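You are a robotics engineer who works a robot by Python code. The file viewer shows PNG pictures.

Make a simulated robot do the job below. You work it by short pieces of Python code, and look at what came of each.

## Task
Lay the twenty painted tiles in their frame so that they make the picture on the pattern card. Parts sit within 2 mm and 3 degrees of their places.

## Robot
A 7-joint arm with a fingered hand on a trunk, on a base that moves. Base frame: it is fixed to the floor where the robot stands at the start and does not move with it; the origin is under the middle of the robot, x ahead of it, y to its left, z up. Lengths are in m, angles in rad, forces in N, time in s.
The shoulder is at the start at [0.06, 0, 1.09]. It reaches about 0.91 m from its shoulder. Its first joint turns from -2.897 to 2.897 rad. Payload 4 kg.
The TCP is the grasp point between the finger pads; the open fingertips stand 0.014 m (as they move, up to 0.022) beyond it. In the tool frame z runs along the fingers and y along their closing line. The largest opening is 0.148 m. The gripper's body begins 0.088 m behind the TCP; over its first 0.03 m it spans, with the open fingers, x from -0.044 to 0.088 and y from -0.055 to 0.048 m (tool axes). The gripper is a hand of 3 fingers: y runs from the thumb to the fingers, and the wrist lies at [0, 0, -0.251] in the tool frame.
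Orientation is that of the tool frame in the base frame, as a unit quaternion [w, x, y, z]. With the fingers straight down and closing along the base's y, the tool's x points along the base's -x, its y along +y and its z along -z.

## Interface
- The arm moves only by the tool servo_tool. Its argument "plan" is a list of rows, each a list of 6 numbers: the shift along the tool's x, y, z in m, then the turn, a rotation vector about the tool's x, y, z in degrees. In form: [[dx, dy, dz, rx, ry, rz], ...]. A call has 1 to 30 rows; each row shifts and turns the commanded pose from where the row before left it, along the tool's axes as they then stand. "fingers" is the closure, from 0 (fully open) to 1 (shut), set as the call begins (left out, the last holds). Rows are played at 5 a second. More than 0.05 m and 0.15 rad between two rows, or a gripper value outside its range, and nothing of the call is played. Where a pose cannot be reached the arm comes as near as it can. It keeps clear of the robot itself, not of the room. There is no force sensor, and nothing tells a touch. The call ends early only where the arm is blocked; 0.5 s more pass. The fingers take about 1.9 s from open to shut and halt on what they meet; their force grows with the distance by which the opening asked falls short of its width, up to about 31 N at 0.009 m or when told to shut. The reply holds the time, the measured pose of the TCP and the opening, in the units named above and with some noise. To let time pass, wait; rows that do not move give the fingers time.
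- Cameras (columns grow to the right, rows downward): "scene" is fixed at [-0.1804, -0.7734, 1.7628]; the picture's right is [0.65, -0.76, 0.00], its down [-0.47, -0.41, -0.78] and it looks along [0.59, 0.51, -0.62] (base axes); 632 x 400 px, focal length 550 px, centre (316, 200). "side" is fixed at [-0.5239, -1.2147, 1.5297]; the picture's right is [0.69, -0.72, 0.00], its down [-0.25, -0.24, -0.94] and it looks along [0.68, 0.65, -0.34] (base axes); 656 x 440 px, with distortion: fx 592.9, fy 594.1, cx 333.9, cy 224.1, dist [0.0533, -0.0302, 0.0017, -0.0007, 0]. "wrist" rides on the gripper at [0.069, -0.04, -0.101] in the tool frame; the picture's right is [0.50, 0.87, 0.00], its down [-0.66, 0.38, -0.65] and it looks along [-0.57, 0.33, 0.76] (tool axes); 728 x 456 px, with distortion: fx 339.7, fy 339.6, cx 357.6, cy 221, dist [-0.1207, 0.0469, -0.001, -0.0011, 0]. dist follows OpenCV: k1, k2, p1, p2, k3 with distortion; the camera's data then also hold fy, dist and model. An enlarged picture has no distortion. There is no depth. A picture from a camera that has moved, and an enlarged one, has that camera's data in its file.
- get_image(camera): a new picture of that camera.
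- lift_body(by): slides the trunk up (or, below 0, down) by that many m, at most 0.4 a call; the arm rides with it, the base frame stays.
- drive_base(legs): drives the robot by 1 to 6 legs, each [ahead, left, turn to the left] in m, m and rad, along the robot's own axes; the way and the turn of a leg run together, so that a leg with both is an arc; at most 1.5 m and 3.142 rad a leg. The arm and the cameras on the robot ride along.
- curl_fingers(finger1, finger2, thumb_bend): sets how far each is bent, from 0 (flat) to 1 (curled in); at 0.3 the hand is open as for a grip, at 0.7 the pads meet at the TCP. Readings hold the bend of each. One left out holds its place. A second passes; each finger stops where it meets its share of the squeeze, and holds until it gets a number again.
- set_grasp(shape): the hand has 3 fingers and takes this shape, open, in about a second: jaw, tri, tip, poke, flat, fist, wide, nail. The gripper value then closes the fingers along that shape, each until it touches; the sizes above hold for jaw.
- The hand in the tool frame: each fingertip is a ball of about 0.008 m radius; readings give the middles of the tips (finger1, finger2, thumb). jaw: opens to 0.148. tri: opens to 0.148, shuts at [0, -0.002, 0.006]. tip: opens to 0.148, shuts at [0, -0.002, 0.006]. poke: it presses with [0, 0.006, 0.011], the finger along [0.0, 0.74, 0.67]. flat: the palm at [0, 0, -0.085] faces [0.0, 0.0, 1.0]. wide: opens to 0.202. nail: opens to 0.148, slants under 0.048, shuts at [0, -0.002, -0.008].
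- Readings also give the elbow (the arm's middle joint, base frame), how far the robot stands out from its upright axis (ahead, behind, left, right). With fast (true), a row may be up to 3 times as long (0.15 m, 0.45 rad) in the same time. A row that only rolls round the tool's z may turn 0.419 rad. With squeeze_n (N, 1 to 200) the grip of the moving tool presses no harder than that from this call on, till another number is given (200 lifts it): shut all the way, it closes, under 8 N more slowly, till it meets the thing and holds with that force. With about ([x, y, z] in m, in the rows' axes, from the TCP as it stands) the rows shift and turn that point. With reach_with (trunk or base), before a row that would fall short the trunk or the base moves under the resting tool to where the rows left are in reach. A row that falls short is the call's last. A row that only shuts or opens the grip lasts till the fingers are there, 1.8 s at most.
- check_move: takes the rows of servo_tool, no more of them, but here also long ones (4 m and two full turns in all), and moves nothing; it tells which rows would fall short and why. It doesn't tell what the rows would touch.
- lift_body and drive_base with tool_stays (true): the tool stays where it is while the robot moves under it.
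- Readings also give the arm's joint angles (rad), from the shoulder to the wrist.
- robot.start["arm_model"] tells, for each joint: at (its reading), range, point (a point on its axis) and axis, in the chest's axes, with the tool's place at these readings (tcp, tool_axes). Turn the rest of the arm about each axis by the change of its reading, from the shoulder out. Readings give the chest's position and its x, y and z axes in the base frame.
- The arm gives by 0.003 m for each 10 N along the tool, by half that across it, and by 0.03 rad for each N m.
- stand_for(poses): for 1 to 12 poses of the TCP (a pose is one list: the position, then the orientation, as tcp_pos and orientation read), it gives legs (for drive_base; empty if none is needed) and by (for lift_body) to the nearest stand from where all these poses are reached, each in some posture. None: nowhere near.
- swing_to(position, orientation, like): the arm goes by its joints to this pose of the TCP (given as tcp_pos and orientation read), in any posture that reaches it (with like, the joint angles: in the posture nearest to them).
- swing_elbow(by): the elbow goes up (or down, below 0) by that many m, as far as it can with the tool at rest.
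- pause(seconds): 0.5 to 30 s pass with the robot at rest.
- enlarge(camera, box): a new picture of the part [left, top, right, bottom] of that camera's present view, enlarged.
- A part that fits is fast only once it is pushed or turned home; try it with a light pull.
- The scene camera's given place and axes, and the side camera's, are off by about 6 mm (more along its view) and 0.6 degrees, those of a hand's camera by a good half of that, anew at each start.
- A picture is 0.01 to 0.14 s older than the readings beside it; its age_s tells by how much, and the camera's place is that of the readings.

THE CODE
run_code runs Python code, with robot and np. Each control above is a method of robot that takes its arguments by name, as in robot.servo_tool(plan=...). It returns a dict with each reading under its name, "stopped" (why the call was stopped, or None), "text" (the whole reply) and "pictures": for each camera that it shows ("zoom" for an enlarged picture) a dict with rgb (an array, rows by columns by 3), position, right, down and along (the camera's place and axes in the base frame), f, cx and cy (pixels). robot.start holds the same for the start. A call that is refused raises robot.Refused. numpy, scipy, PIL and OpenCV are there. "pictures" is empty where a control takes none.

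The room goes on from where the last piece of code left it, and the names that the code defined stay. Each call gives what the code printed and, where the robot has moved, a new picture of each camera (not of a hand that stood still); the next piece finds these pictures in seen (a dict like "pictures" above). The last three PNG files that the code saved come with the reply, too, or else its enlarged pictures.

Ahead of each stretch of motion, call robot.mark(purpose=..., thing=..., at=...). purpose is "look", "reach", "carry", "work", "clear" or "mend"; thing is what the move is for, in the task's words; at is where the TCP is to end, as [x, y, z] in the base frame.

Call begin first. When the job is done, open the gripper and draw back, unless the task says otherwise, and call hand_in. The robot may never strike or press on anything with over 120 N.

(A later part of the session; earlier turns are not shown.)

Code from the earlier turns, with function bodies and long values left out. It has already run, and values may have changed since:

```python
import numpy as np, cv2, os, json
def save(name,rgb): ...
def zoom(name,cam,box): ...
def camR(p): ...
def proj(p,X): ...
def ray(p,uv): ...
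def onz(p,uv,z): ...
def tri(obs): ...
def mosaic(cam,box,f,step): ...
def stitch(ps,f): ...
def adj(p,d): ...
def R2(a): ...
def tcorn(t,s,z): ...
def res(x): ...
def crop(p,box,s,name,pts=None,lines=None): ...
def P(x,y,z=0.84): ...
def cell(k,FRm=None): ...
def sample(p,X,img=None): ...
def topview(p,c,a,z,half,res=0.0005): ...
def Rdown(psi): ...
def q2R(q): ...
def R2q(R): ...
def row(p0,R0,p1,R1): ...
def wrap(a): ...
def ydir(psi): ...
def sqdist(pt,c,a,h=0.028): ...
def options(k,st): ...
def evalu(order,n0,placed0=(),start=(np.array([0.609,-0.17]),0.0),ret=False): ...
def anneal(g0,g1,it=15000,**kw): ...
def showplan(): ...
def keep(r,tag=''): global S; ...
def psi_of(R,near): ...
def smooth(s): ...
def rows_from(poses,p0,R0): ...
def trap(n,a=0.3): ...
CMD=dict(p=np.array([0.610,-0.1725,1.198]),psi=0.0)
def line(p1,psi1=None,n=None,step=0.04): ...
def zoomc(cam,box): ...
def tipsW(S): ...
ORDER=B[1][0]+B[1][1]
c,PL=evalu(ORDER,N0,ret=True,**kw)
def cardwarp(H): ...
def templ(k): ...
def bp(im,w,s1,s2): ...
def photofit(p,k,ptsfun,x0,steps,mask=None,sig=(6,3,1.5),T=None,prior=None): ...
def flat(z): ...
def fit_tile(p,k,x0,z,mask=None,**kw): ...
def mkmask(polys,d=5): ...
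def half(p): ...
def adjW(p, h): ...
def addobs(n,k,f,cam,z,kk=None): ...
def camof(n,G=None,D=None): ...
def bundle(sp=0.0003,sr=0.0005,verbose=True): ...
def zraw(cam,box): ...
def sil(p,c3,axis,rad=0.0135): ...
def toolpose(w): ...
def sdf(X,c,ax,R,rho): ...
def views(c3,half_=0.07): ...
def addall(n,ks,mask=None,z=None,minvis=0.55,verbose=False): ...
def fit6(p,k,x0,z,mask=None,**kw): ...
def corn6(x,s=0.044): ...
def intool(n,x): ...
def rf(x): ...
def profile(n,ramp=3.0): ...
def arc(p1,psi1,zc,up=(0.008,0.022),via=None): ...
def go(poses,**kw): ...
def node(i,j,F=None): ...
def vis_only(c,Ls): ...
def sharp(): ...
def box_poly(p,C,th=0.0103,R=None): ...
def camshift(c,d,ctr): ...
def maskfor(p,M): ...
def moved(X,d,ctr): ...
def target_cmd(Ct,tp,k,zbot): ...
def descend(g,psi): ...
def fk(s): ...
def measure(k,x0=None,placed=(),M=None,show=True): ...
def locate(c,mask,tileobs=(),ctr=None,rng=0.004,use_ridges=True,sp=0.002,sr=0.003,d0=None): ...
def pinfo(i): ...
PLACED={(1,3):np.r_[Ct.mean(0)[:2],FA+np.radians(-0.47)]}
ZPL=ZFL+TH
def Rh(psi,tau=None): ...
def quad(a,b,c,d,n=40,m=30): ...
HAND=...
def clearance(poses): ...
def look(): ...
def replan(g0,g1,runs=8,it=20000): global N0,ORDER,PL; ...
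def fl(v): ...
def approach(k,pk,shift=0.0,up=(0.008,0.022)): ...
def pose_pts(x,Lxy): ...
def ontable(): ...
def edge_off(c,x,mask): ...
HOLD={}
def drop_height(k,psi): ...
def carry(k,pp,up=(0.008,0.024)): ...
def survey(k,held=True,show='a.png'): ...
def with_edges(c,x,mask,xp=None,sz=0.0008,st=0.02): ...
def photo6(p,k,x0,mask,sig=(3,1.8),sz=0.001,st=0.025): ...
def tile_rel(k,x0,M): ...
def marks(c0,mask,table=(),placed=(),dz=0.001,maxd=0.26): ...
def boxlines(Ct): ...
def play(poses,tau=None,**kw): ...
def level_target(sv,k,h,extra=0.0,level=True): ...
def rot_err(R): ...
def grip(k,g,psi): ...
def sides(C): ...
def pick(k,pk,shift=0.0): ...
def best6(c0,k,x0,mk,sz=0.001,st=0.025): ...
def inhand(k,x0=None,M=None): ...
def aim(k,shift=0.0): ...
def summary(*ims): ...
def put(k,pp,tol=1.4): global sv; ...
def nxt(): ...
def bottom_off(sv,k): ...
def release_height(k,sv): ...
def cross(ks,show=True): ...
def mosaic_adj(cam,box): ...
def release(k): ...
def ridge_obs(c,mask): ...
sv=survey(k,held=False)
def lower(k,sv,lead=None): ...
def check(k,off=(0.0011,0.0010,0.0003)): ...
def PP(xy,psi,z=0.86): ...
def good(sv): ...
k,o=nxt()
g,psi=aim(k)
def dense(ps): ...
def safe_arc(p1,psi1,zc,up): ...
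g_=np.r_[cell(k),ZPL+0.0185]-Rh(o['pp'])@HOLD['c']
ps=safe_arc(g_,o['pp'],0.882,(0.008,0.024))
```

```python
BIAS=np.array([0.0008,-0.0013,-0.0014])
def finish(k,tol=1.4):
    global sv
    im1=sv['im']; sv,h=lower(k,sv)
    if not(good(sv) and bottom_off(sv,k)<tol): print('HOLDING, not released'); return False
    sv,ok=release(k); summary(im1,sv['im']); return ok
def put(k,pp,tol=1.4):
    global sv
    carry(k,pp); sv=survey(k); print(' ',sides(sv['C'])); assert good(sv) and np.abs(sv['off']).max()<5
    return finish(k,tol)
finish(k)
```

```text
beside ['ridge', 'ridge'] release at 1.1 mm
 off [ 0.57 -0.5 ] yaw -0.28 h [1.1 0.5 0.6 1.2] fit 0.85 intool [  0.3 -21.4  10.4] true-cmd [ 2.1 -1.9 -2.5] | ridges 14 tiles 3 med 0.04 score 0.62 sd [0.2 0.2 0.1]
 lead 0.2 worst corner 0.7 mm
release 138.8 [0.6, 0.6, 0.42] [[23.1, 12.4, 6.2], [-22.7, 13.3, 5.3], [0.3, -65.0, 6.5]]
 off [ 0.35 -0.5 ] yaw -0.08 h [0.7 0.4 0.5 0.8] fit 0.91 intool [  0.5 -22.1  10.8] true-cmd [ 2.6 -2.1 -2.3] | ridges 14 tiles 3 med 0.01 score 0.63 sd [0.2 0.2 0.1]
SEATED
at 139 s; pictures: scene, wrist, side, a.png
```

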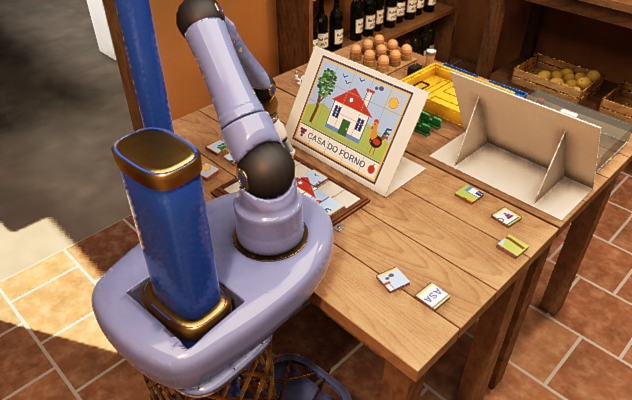

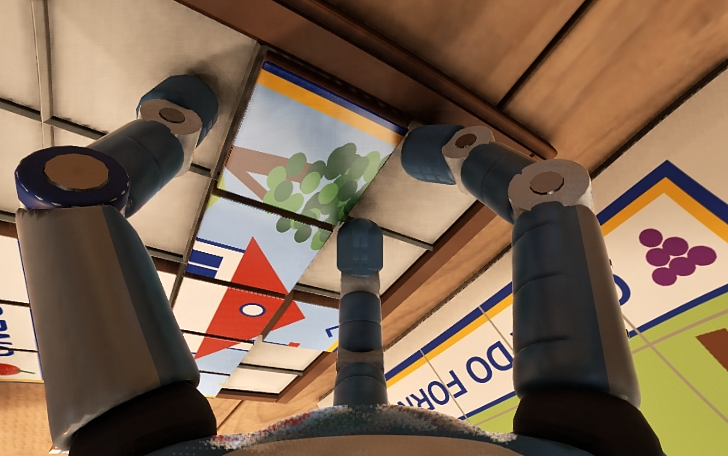

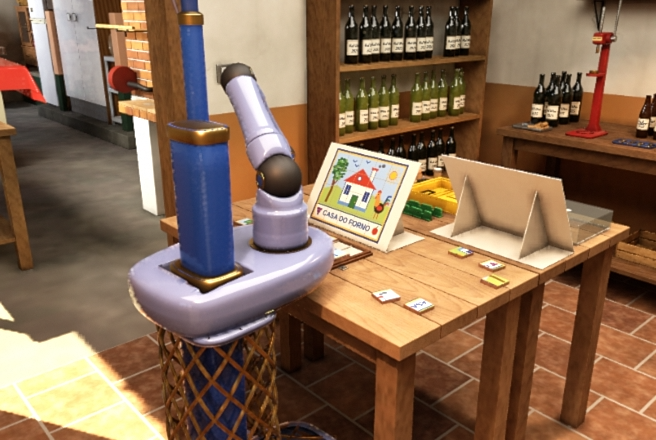

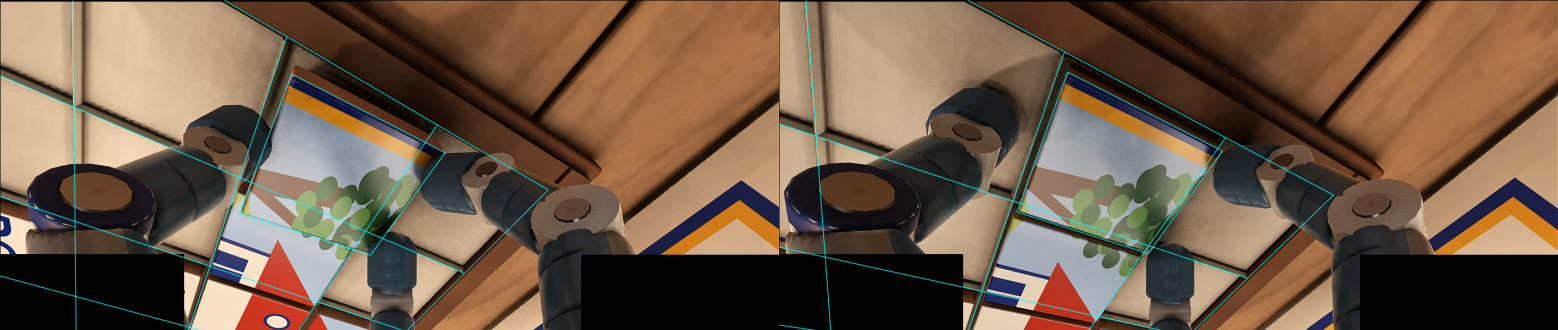

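```python
GRIPH=0.0068; TAU=np.radians(-0.4)
k,o=nxt(); pick(k,o['pk']); put(k,o['pp'])
```

```text
next (0, 4) sun tile stand 1 [-84.4655  -4.1254]
t 141.2 rows 9 q [-1.581, 0.949, -0.613, 1.639, 0.71, 0.785, 0.559] trunk 0.01 card clearance 0.112
aim: fit 0.95 own z 2.4 all z 1.4 n 2 step [ -3.   -3.9 -21.3] turn 1.07 true-cmd [ 3.8  2.7 -3.7] rot err [-0.16  0.01 -0.8 ]
grip: tips [[17.7, 12.2, 5.8], [-17.7, 12.5, 6.3], [0.4, -56.1, 4.2]] fit 0.93 tile in tool [  1.1 -22.5   7. ] z thumb side 6.3 finger side 7.6 tilt [0.1 0.9]
t 146.5 rows 14 q [-0.421, 0.581, -0.187, 2.229, 0.309, 0.349, -1.532] trunk 0.01 card clearance 0.065
 off [0.61 1.15] yaw -0.19 h [17.6 17.6 18.5 18.6] fit 0.96 intool [  1.3 -22.7   6.5] true-cmd [ 1.8  0.1 -2.4] | ridges 5 tiles 2 med 0.17 score 0.64 sd [0.2 0.3 0.4]
  z thumb side 5.9 finger side 7.0
 beside ['ridge', 'rim'] release at 4.3 mm
 off [-0.21  0.27] yaw -0.27 h [5.1 4.8 5.3 5.6] fit 0.96 intool [  1.3 -22.8   6.5] true-cmd [ 1.7  0.  -1.5] | ridges 6 tiles 3 med 0.08 score 0.62 sd [0.2 0.2 0.3]
 lead 0.3 worst corner 0.4 mm
release 148.6 [0.6, 0.6, 0.42] [[22.7, 13.8, 5.5], [-23.1, 13.0, 6.3], [0.3, -64.6, 5.4]]
 off [-0.27 -0.04] yaw 0.48 h [1.3 0.8 0.2 0.7] fit 0.97 intool [  1.4 -23.1  11. ] true-cmd [ 1.8  0.  -1.5] | ridges 6 tiles 3 med 0.08 score 0.62 sd [0.2 0.2 0.3]
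SEATED
at 149 s; pictures: scene, wrist, side, a.png
```

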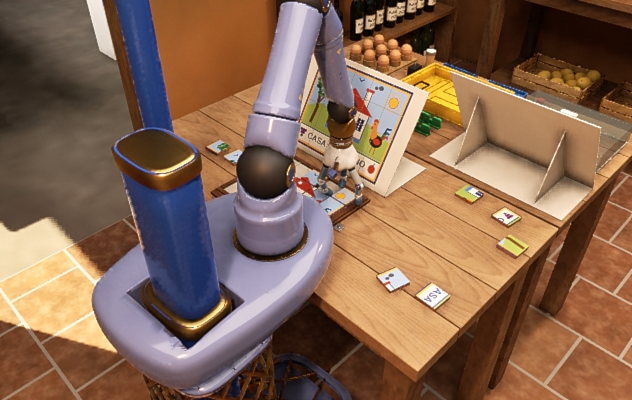

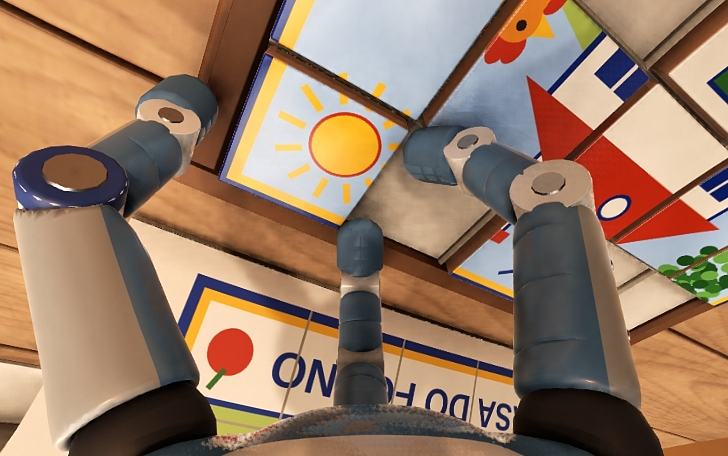

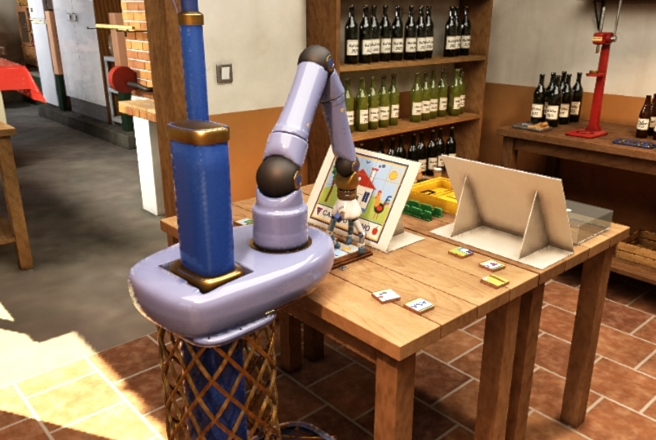

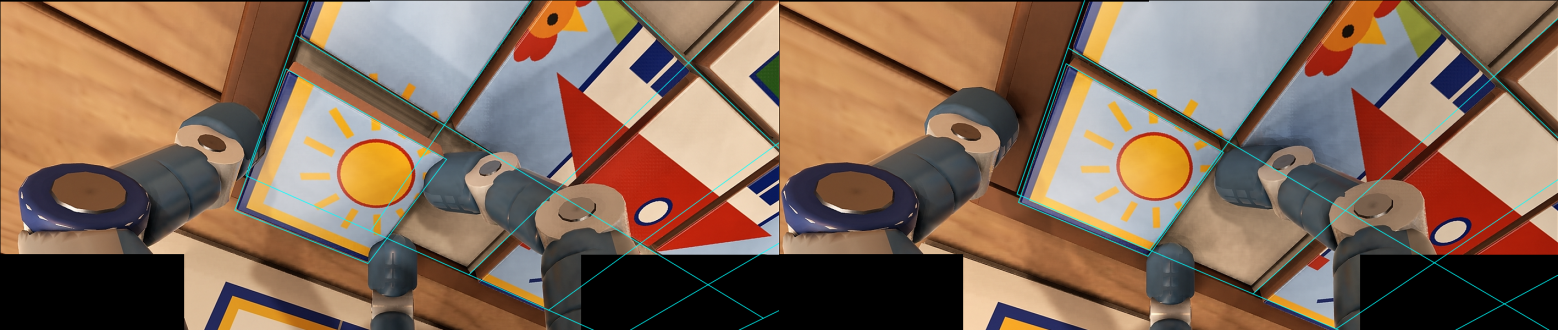

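```python
CMD['psi']-=0.011; CMD['p']=CMD['p']+[0.0022,0.0005,-0.0006]; BIAS=np.array([-0.0015,-0.0005,-0.001])
def test(seq):
    p0,a0=CMD['p'],CMD['psi']; ps=[]
    for xy,a in seq:
        for s in (0.34,0.67,1): ps.append((np.r_[p0[:2]+(np.array(xy)-p0[:2])*s+[0.05*(s<1),0],0.87 if s<1 else 0.845],a0+(a-a0)*s))
        p0,a0=ps[-1]
    r=robot.check_move(plan=rows_from([(p,Rh(a)) for p,a in ps],CMD['p'],Rh(CMD['psi'],CMD['tau']))); return r['text'].split('\n')[0]
rem=[(kk,oo) for kk,oo in zip(ORDER,PL) if kk not in PLACED]
for kk,oo in rem: print(kk,test([(oo['a'],oo['pk']),(oo['b'],oo['pp'])]))
```

```text
(3, 0) every row is in reach
(0, 0) every row is in reach
(0, 1) every row is in reach
(2, 0) every row is in reach
(2, 3) every row is in reach
(0, 3) every row is in reach
(3, 1) would fall short: row 5, 6 (row 5: joint 4 at its end (1 is at the shoulder); short by 0.131 m and 0.367 rad; another posture of the arm reaches the last pose; with reach_with the robot looks for a place from which the rows are in reach)
(2, 1) every row is in reach
at 149 s; pictures: scene, wrist, side
```

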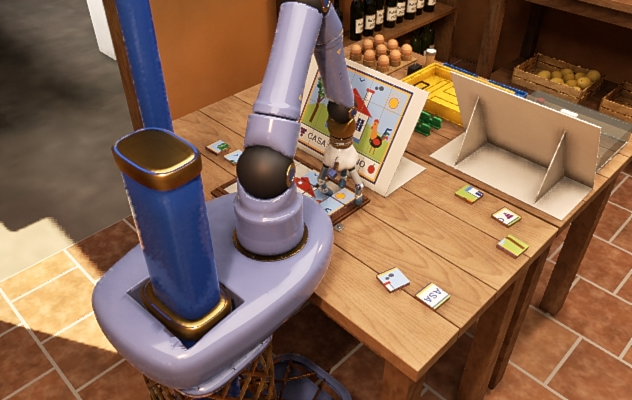

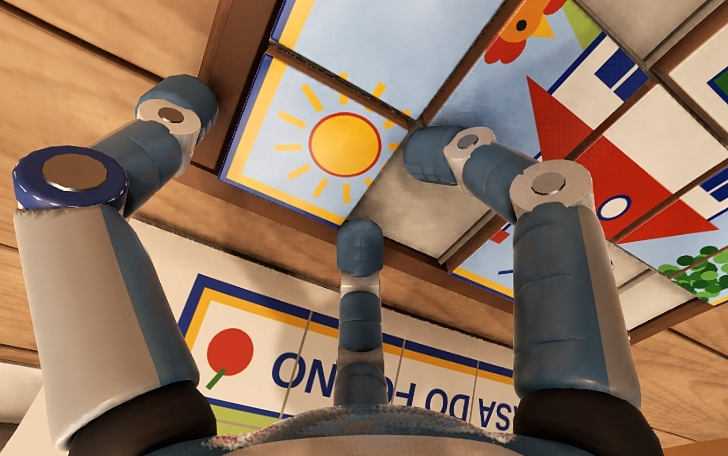

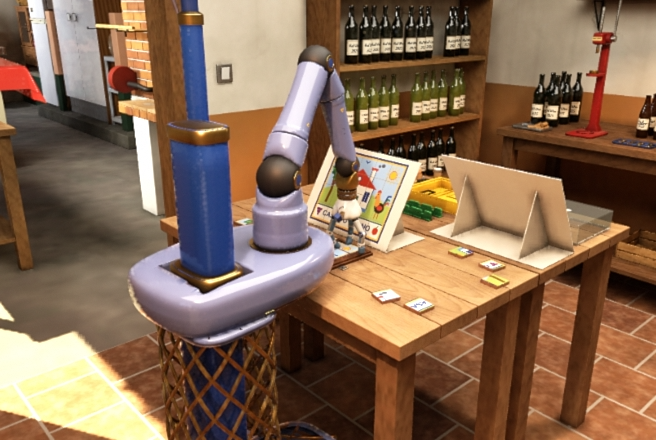

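```python
k,o=nxt(); pick(k,o['pk']); put(k,o['pp'])
```

```text
next (3, 0) grapes tile stand 1 [-11.4697  85.8746]
 bow [-0.06  -0.015]
t 152.0 rows 14 q [0.346, 1.215, -0.241, 0.848, 0.264, 1.101, -1.934] trunk 0.01 card clearance 0.045
aim: fit 0.97 own z 1.1 all z 1.2 n 0 step [ -1.6   0.6 -26.8] turn 0.07 true-cmd [ 0.2 -1.1  1.5] rot err [ 0.02 -0.12  0.36]
grip: tips [[19.5, 12.6, 5.9], [-17.0, 11.3, 5.8], [-0.2, -56.9, 5.1]] fit 0.97 tile in tool [  2.2 -22.8   4.7] z thumb side 3.8 finger side 5.7 tilt [-1.4 -0.2]
 bow [ 0.045 -0.12 ]
t 158.6 rows 20 q [-1.077, 0.586, 0.047, 2.218, -0.063, 0.337, -1.899] trunk 0.01 card clearance 0.043
 off [-1.76  4.27] yaw -2.59 h [16.7 16.6 17.1 17.2] fit 0.97 intool [  0.2 -22.6   4.4] true-cmd [-2.9  1.7 -3. ] | ridges 15 tiles 0 med 0.01 score 0.60 sd [0.2 0.2 0.3]
  z thumb side 4.4 finger side 4.5
 beside ['rim', 'ridge'] release at 8.5 mm
 off [-0.29 -0.47] yaw -0.04 h [8.1 8.2 9.1 9. ] fit 0.97 intool [  0.3 -22.6   4.3] true-cmd [-2.7  1.3 -3. ] | ridges 17 tiles 0 med 0.01 score 0.67 sd [0.2 0.2 0.3]
 lead 0.6 worst corner 0.7 mm
release 160.5 [0.6, 0.6, 0.41] [[21.6, 15.0, 6.4], [-23.0, 14.1, 6.5], [-0.1, -66.5, 5.8]]
 off [-0.18 -0.34] yaw 0.27 h [0.5 0.8 1.1 0.8] fit 0.97 intool [  0.  -22.7  12.5] true-cmd [-2.7  1.2 -2.6] | ridges 10 tiles 0 med 0.01 score 0.60 sd [0.2 0.4 0.3]
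SEATED
at 161 s; pictures: scene, wrist, side, a.png
```

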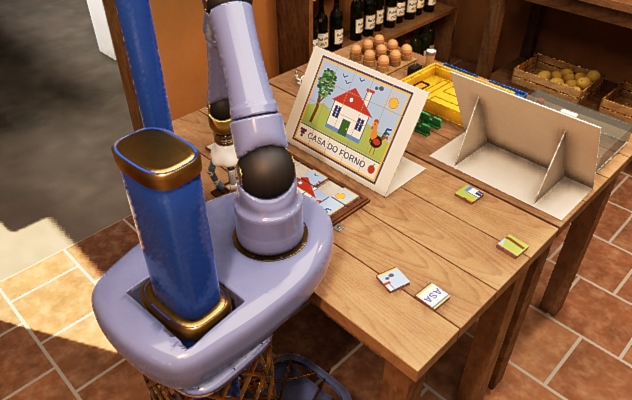

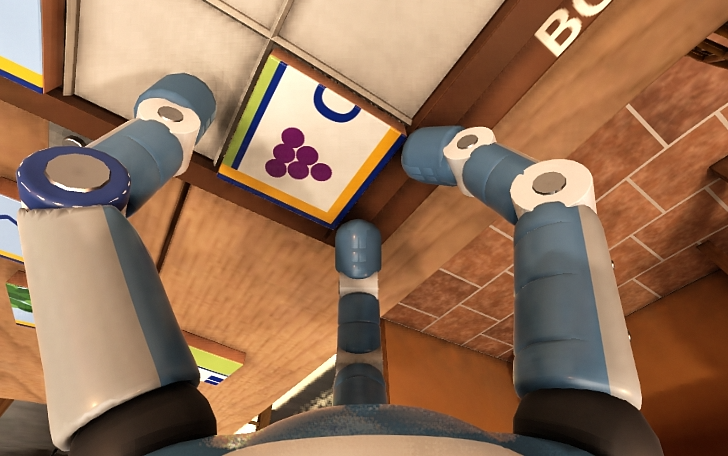

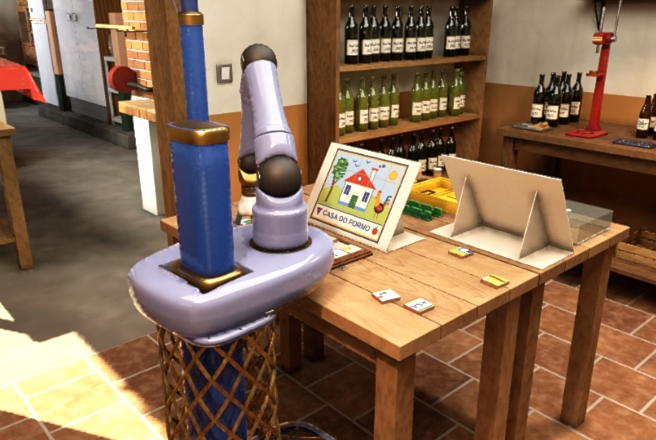

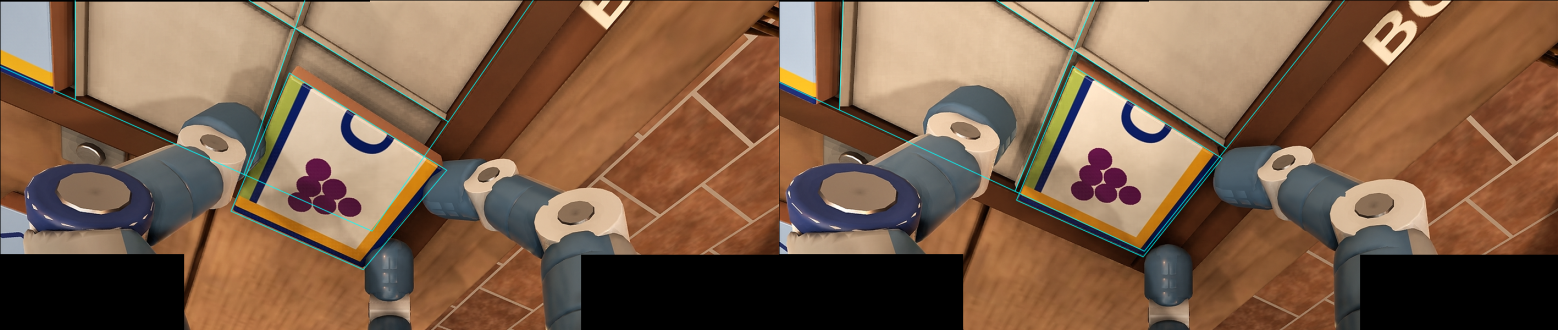

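```python
GRIPH=0.0071; BIAS=np.array([-0.0015,0.0005,-0.002])
k,o=nxt(); pick(k,o['pk']); put(k,o['pp'])
```

```text
next (0, 0) tree-top corner tile stand 1 [88.9391 -4.1254]
t 162.9 rows 10 q [-1.065, 1.049, 0.087, 1.187, -0.093, 0.913, -1.962] trunk 0.01 card clearance 0.155
aim: fit 0.98 own z 1.7 all z 0.9 n 1 step [  0.3  -2.8 -23.4] turn 0.25 true-cmd [-1.8  3.4 -2. ] rot err [-0.17 -0.07 -0.1 ]
grip: tips [[18.5, 12.0, 6.9], [-20.1, 12.0, 7.2], [-0.6, -55.0, 5.8]] fit 0.97 tile in tool [ -0.5 -21.6   6.4] z thumb side 6.3 finger side 6.6 tilt [ 0.4 -0. ]
t 168.8 rows 16 q [-0.939, 0.806, -0.267, 1.728, 0.319, 0.641, -1.026] trunk 0.01 card clearance 0.063
 off [ 1.37 -1.1 ] yaw 0.35 h [18.3 18.6 19.2 18.9] fit 0.96 intool [ -0.3 -21.7   6.1] true-cmd [-0.2 -0.6 -2.2] | ridges 0 tiles 1 med 0.00 score 0.00 sd [0.3 0.2 0.5]
  z thumb side 5.7 finger side 6.4
 beside ['rim', 'ridge'] release at 6.6 mm
 off [-0.55  1.  ] yaw -0.31 h [6.4 6.7 7.1 6.8] fit 0.96 intool [ -0.5 -21.6   6.5] true-cmd [-0.8 -0.6 -1.5] | ridges 0 tiles 1 med 0.00 score 0.00 sd [0.3 0.2 0.4]
 lead 0.8 worst corner 0.6 mm
release 171.0 [0.6, 0.6, 0.42] [[23.4, 13.4, 5.8], [-23.4, 13.2, 5.9], [0.7, -65.4, 6.2]]
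 off [0.67 0.62] yaw 0.16 h [-0.   0.2 -0.2 -0.4] fit 0.96 intool [ -1.7 -21.9  13.6] true-cmd [-0.9 -0.7 -1.3] | ridges 5 tiles 1 med 0.01 score 0.63 sd [0.3 0.2 0.4]
SEATED
at 171 s; pictures: scene, wrist, side, a.png
```

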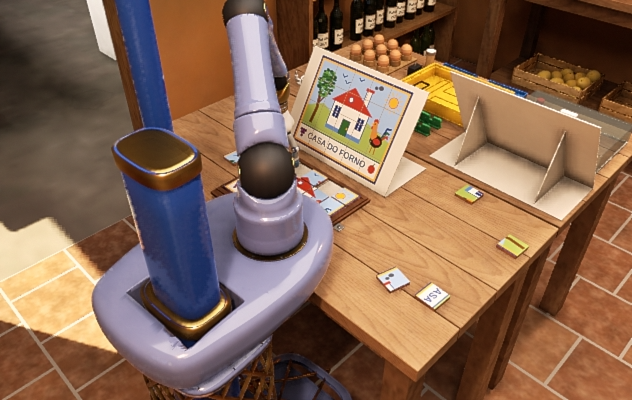

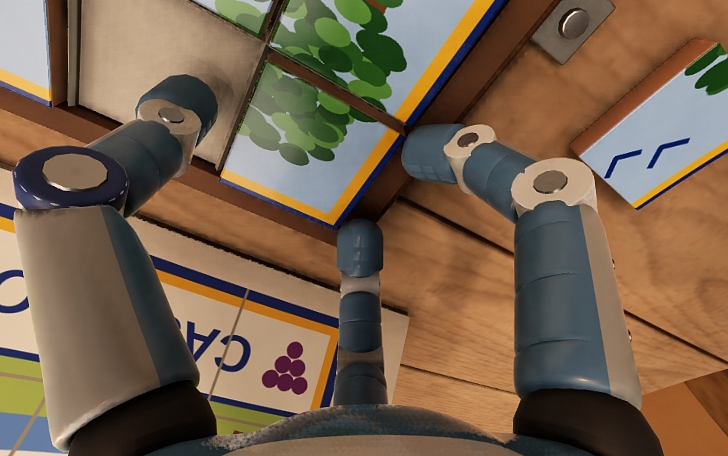

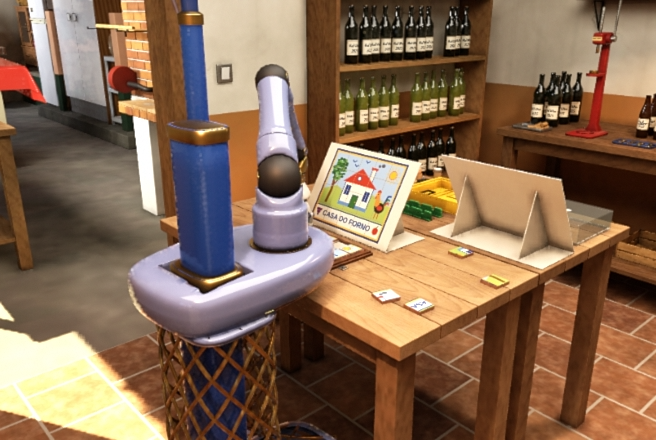

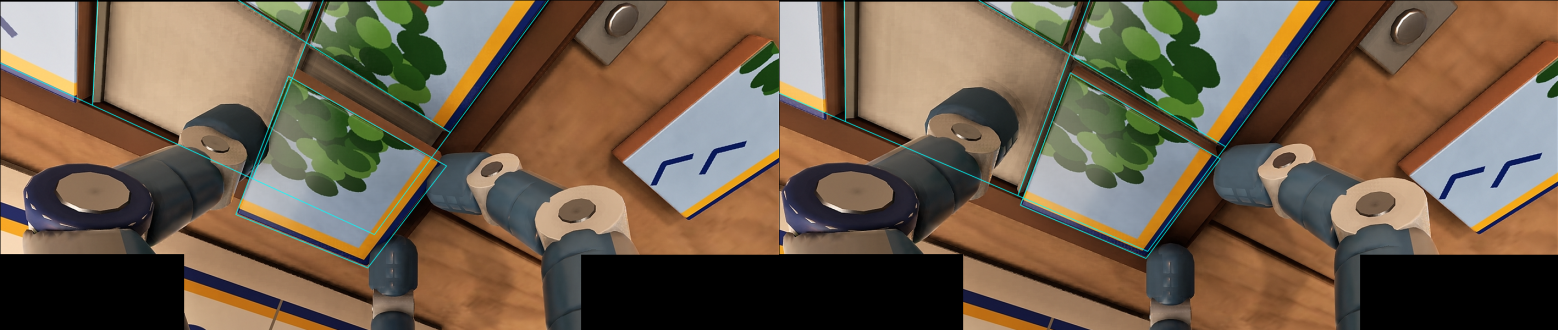

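```python
import inspect
print(ORDER)
print({k:np.round(v,4) for k,v in PLACED.items()})
print(CMD)
print(nxt())
```

```text
[(1, 0), (0, 4), (3, 0), (0, 0), (0, 1), (2, 0), (2, 3), (0, 3), (3, 1), (2, 1)]
{(1, 3): array([ 0.6917, -0.0062, -0.0802]), (1, 2): array([ 0.6958,  0.0534, -0.0797]), (3, 3): array([ 0.5725,  0.0022, -0.069 ]), (1, 1): array([ 0.7001,  0.1138, -0.0731]), (3, 2): array([ 0.577 ,  0.0621, -0.0641]), (2, 2): array([ 0.6368,  0.0577, -0.0634]), (0, 2): array([ 0.7559,  0.05  , -0.072 ]), (3, 4): array([ 0.5681, -0.057 , -0.0692]), (1, 4): array([ 0.6873, -0.0662, -0.076 ]), (2, 4): array([ 0.6279, -0.0621, -0.0672]), (1, 0): array([ 0.7054,  0.1729, -0.0734]), (0, 4): array([ 0.7477, -0.0701, -0.0636]), (3, 0): array([ 0.585 ,  0.1824, -0.0674]), (0, 0): array([ 0.7654,  0.1698, -0.0693])}
{'p': array([0.766 , 0.1924, 0.8525]), 'psi': np.float64(-0.06591080299523622), 'tau': np.float64(-0.006981317007977318)}
next (0, 1) tile with two birds stand 1 [ -7.3079 -94.1254]
((0, 1), {'pk': np.float64(-0.12754734770972442), 'pp': np.float64(-1.6427982012058995), 'a': array([0.6956, 0.3325]), 'b': array([0.7849, 0.1077]), 'pen': 0, 'block': {(0, 0): np.float64(0.010554424823221116)}, 'nb': [(-1, 1), (1, 1)], 'kp': -1})
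at 171 s; pictures: none, as the robot has not moved
```

```python
from PIL import Image
a=robot.get_image(camera='scene')['pictures']['scene']['rgb']
b=robot.get_image(camera='side')['pictures']['side']['rgb']
c=robot.get_image(camera='wrist')['pictures']['wrist']['rgb']
Image.fromarray(a).resize((1264,800),Image.LANCZOS).save('a.png')
Image.fromarray(b).resize((1312,880),Image.LANCZOS).save('b.png')
Image.fromarray(c).resize((1456,912),Image.LANCZOS).save('c.png')
```

```text
at 171 s; pictures: a.png, b.png, c.png
```

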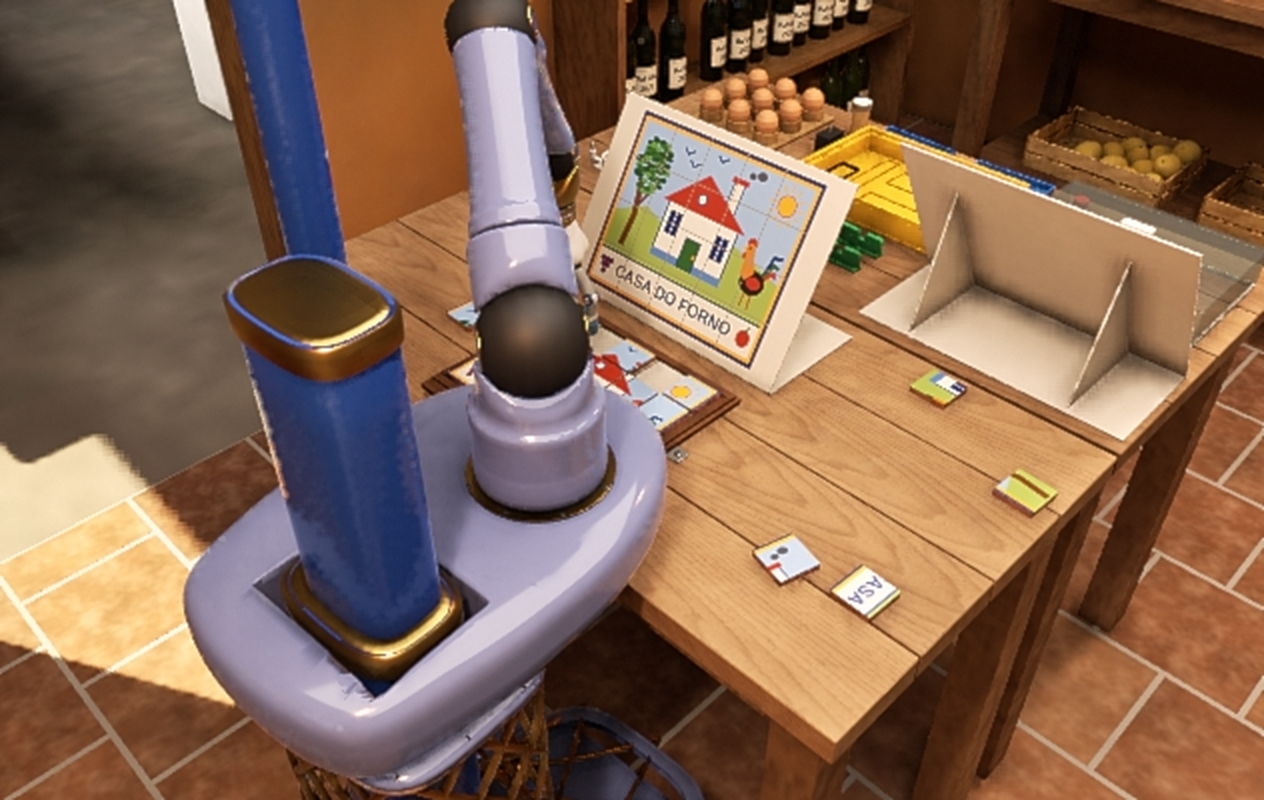

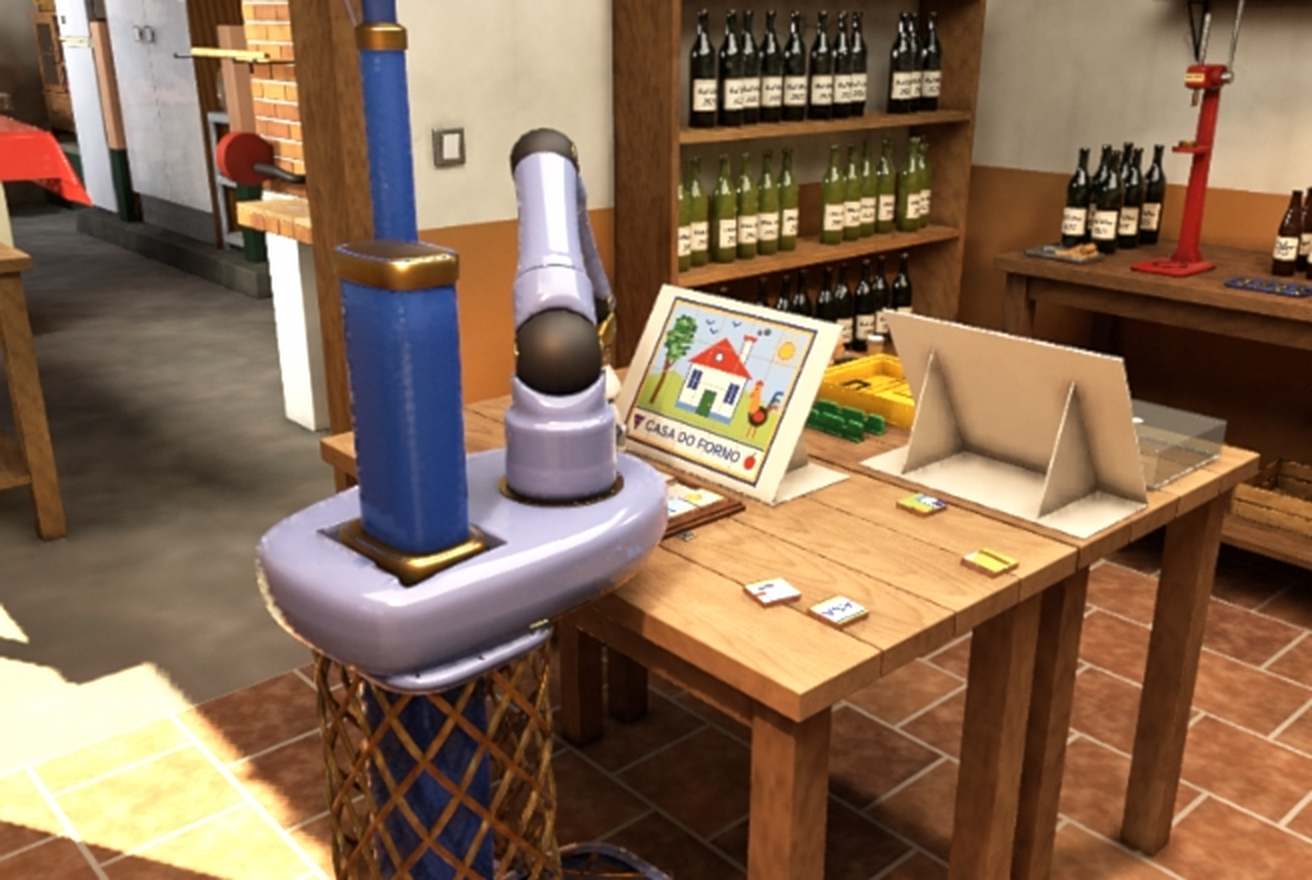

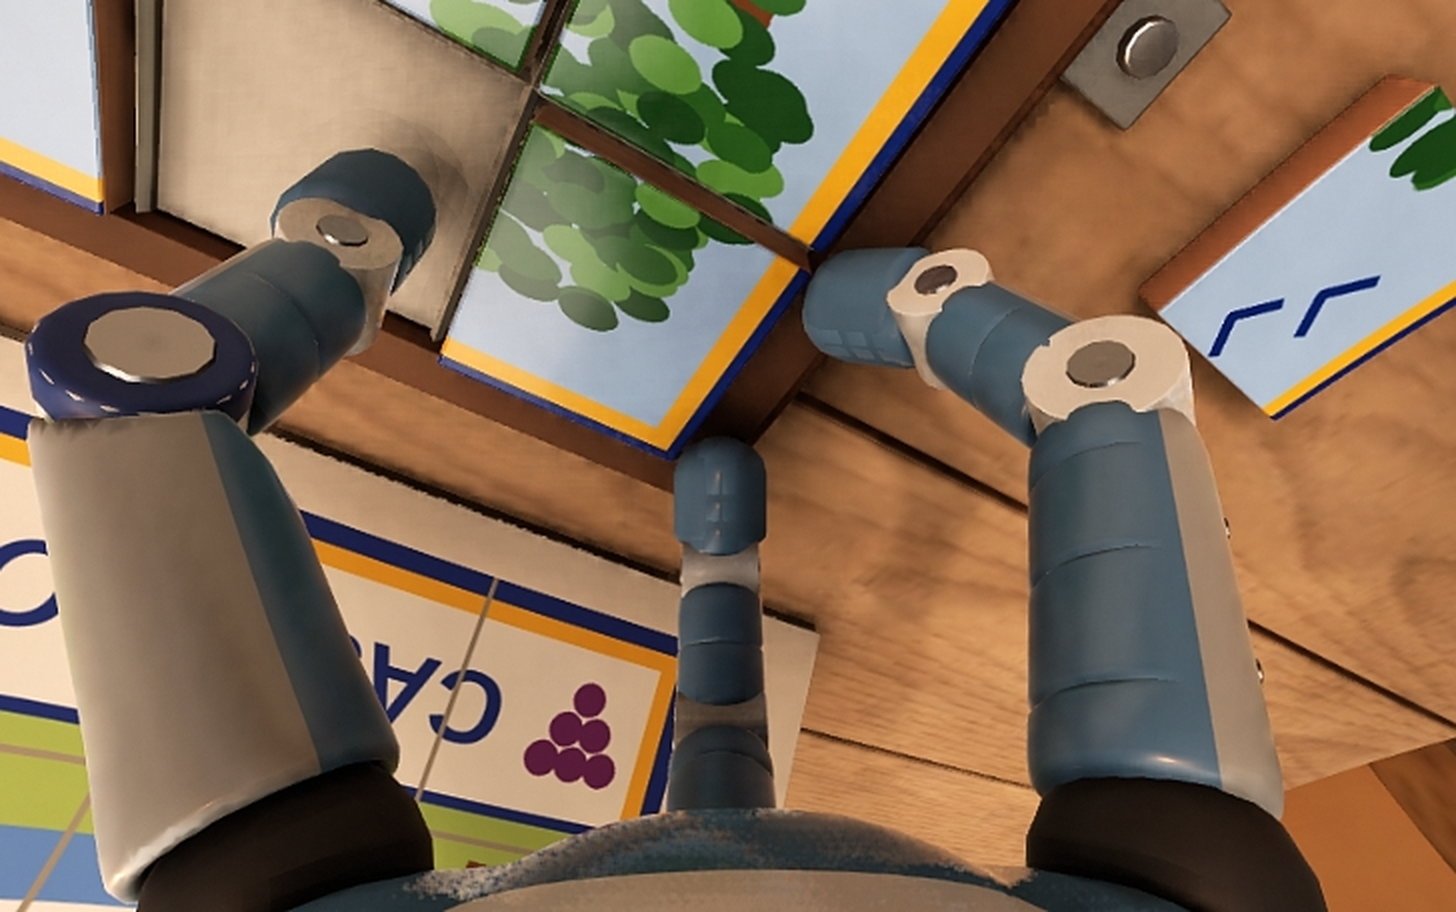

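```python
k,o=nxt(); pick(k,o['pk'])
```

```text
next (0, 1) tile with two birds stand 1 [ -7.3079 -94.1254]
t 173.1 rows 8 q [-1.213, 0.958, -0.304, 1.426, 0.346, 0.803, -0.658] trunk 0.01 card clearance 0.062
aim: fit 0.98 own z 2.0 all z 1.6 n 0 step [ -0.4   0.6 -22.9] turn 0.01 true-cmd [-1.  -0.2 -2.7] rot err [ 0.02 -0.19  0.1 ]
grip: tips [[19.3, 11.3, 7.0], [-19.0, 12.0, 6.8], [0.0, -56.1, 5.9]] fit 0.97 tile in tool [  0.6 -22.6   6.6] z thumb side 5.9 finger side 7.2 tilt [-1.   0.2]
at 175 s; pictures: scene, wrist, side, a.png, b.png
```

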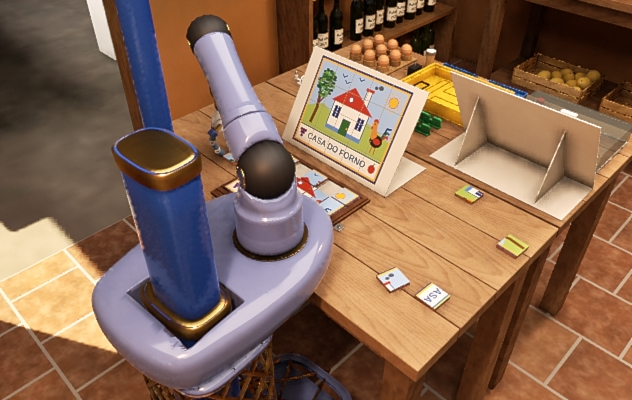

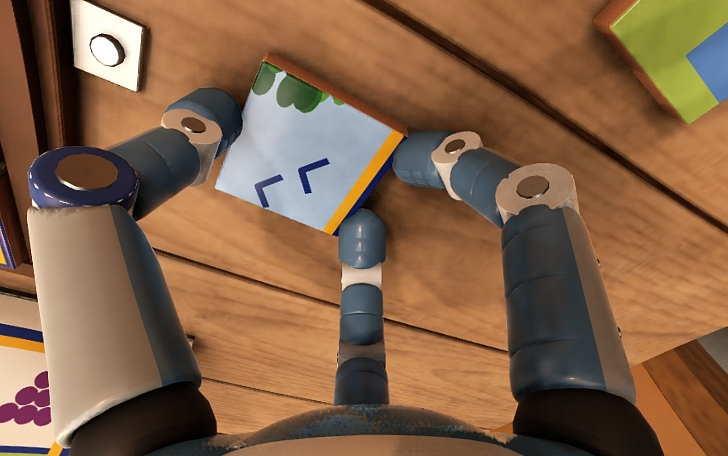

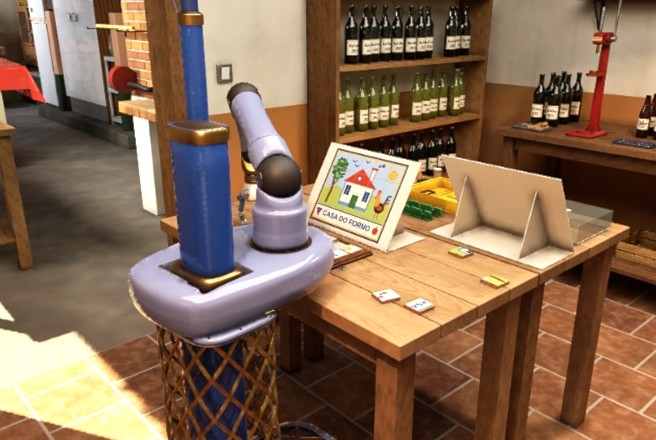

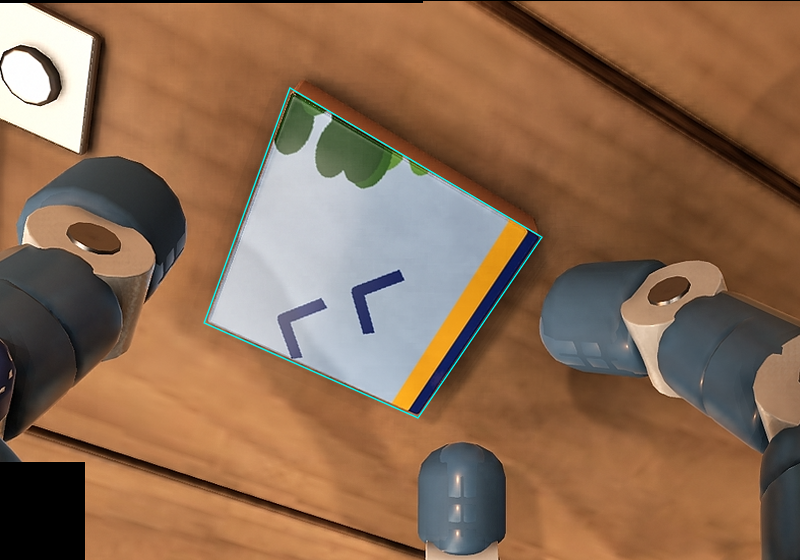

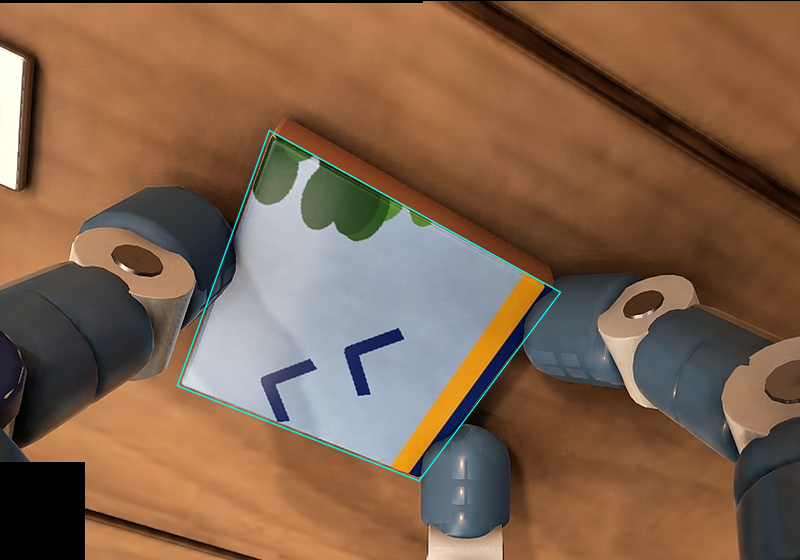

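```python
carry(k,o['pp']); sv=survey(k); print(' ',sides(sv['C']), good(sv))
```

```text
t 178.9 rows 15 q [-1.054, 0.819, -0.611, 1.89, 0.731, 0.656, 0.058] trunk 0.01 card clearance 0.053
 off [-0.62 -4.11] yaw -0.41 h [18.5 17.4 18.  19.2] fit 0.94 intool [  0.1 -22.5   7.2] true-cmd [-2.5 -3.  -1.4] | ridges 18 tiles 3 med 0.05 score 0.56 sd [0.2 0.2 0.4]
  z thumb side 6.2 finger side 8.2 True
at 179 s; pictures: scene, wrist, side, a.png
```

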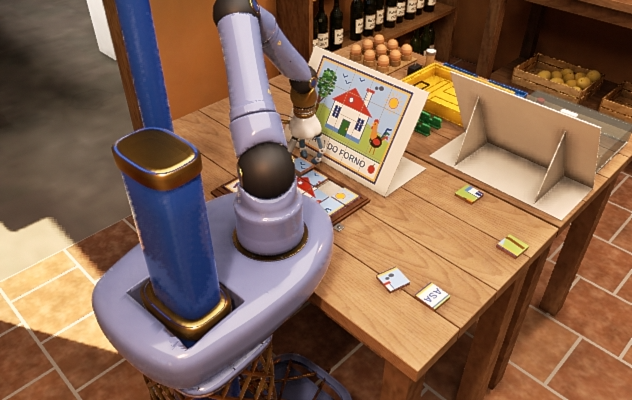

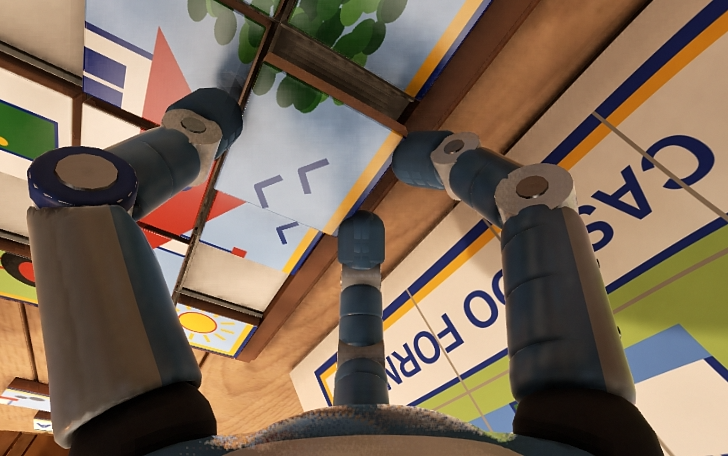

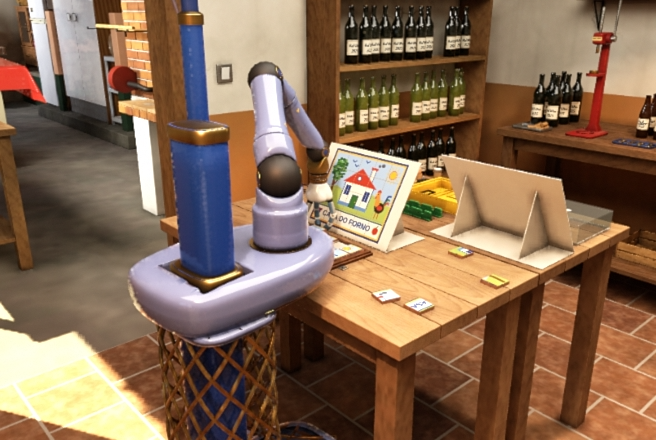

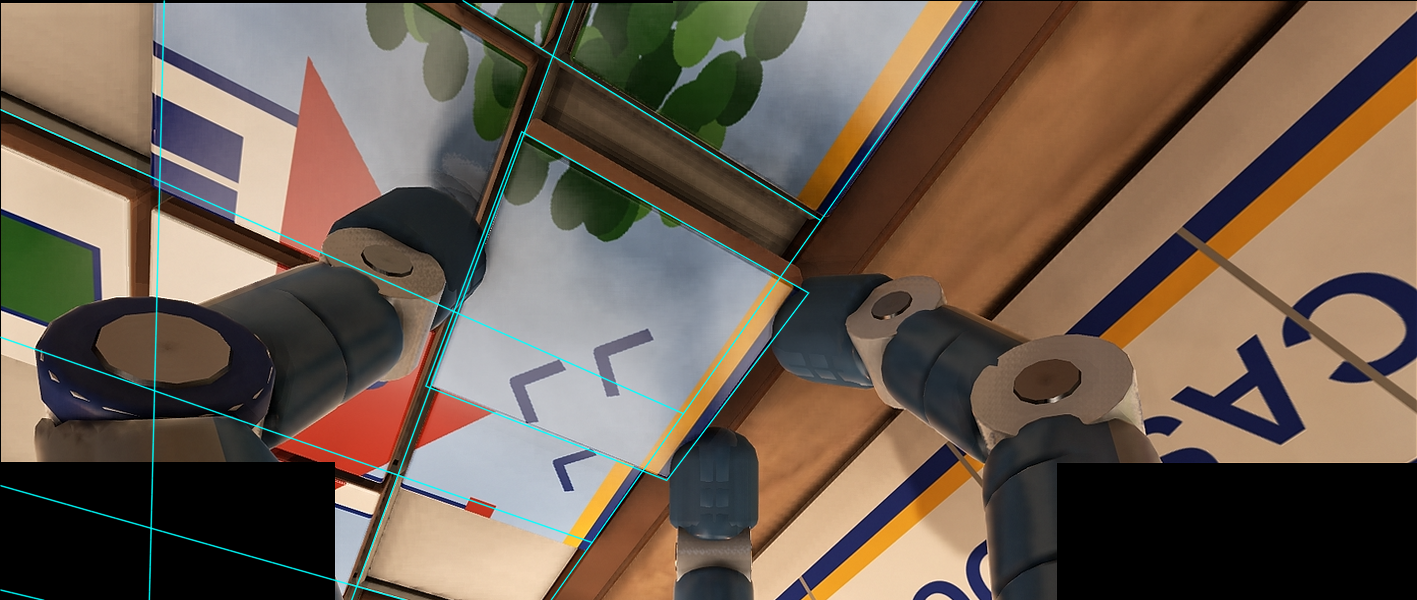

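```python
finish(k)
```

```text
beside ['rim', 'tile'] release at 9.5 mm
 off [0.92 0.53] yaw -0.15 h [9.4 8.5 8.9 9.8] fit 0.95 intool [  0.1 -22.6   7.2] true-cmd [-2.4 -2.7 -1.9] | ridges 12 tiles 3 med 0.02 score 0.56 sd [0.2 0.2 0.3]
 lead 0.8 worst corner 0.5 mm
release 181.0 [0.6, 0.6, 0.41] [[21.6, 13.1, 6.8], [-23.5, 12.7, 6.1], [0.3, -66.1, 5.8]]
 off [-0.07 -0.42] yaw -0.99 h [-0.4 -0.9 -0.1  0.4] fit 0.95 intool [ -1.2 -23.4  17.1] true-cmd [-2.6 -2.4 -1.5] | ridges 8 tiles 3 med 0.08 score 0.57 sd [0.2 0.2 0.3]
SEATED
at 181 s; pictures: scene, wrist, side, a.png
```

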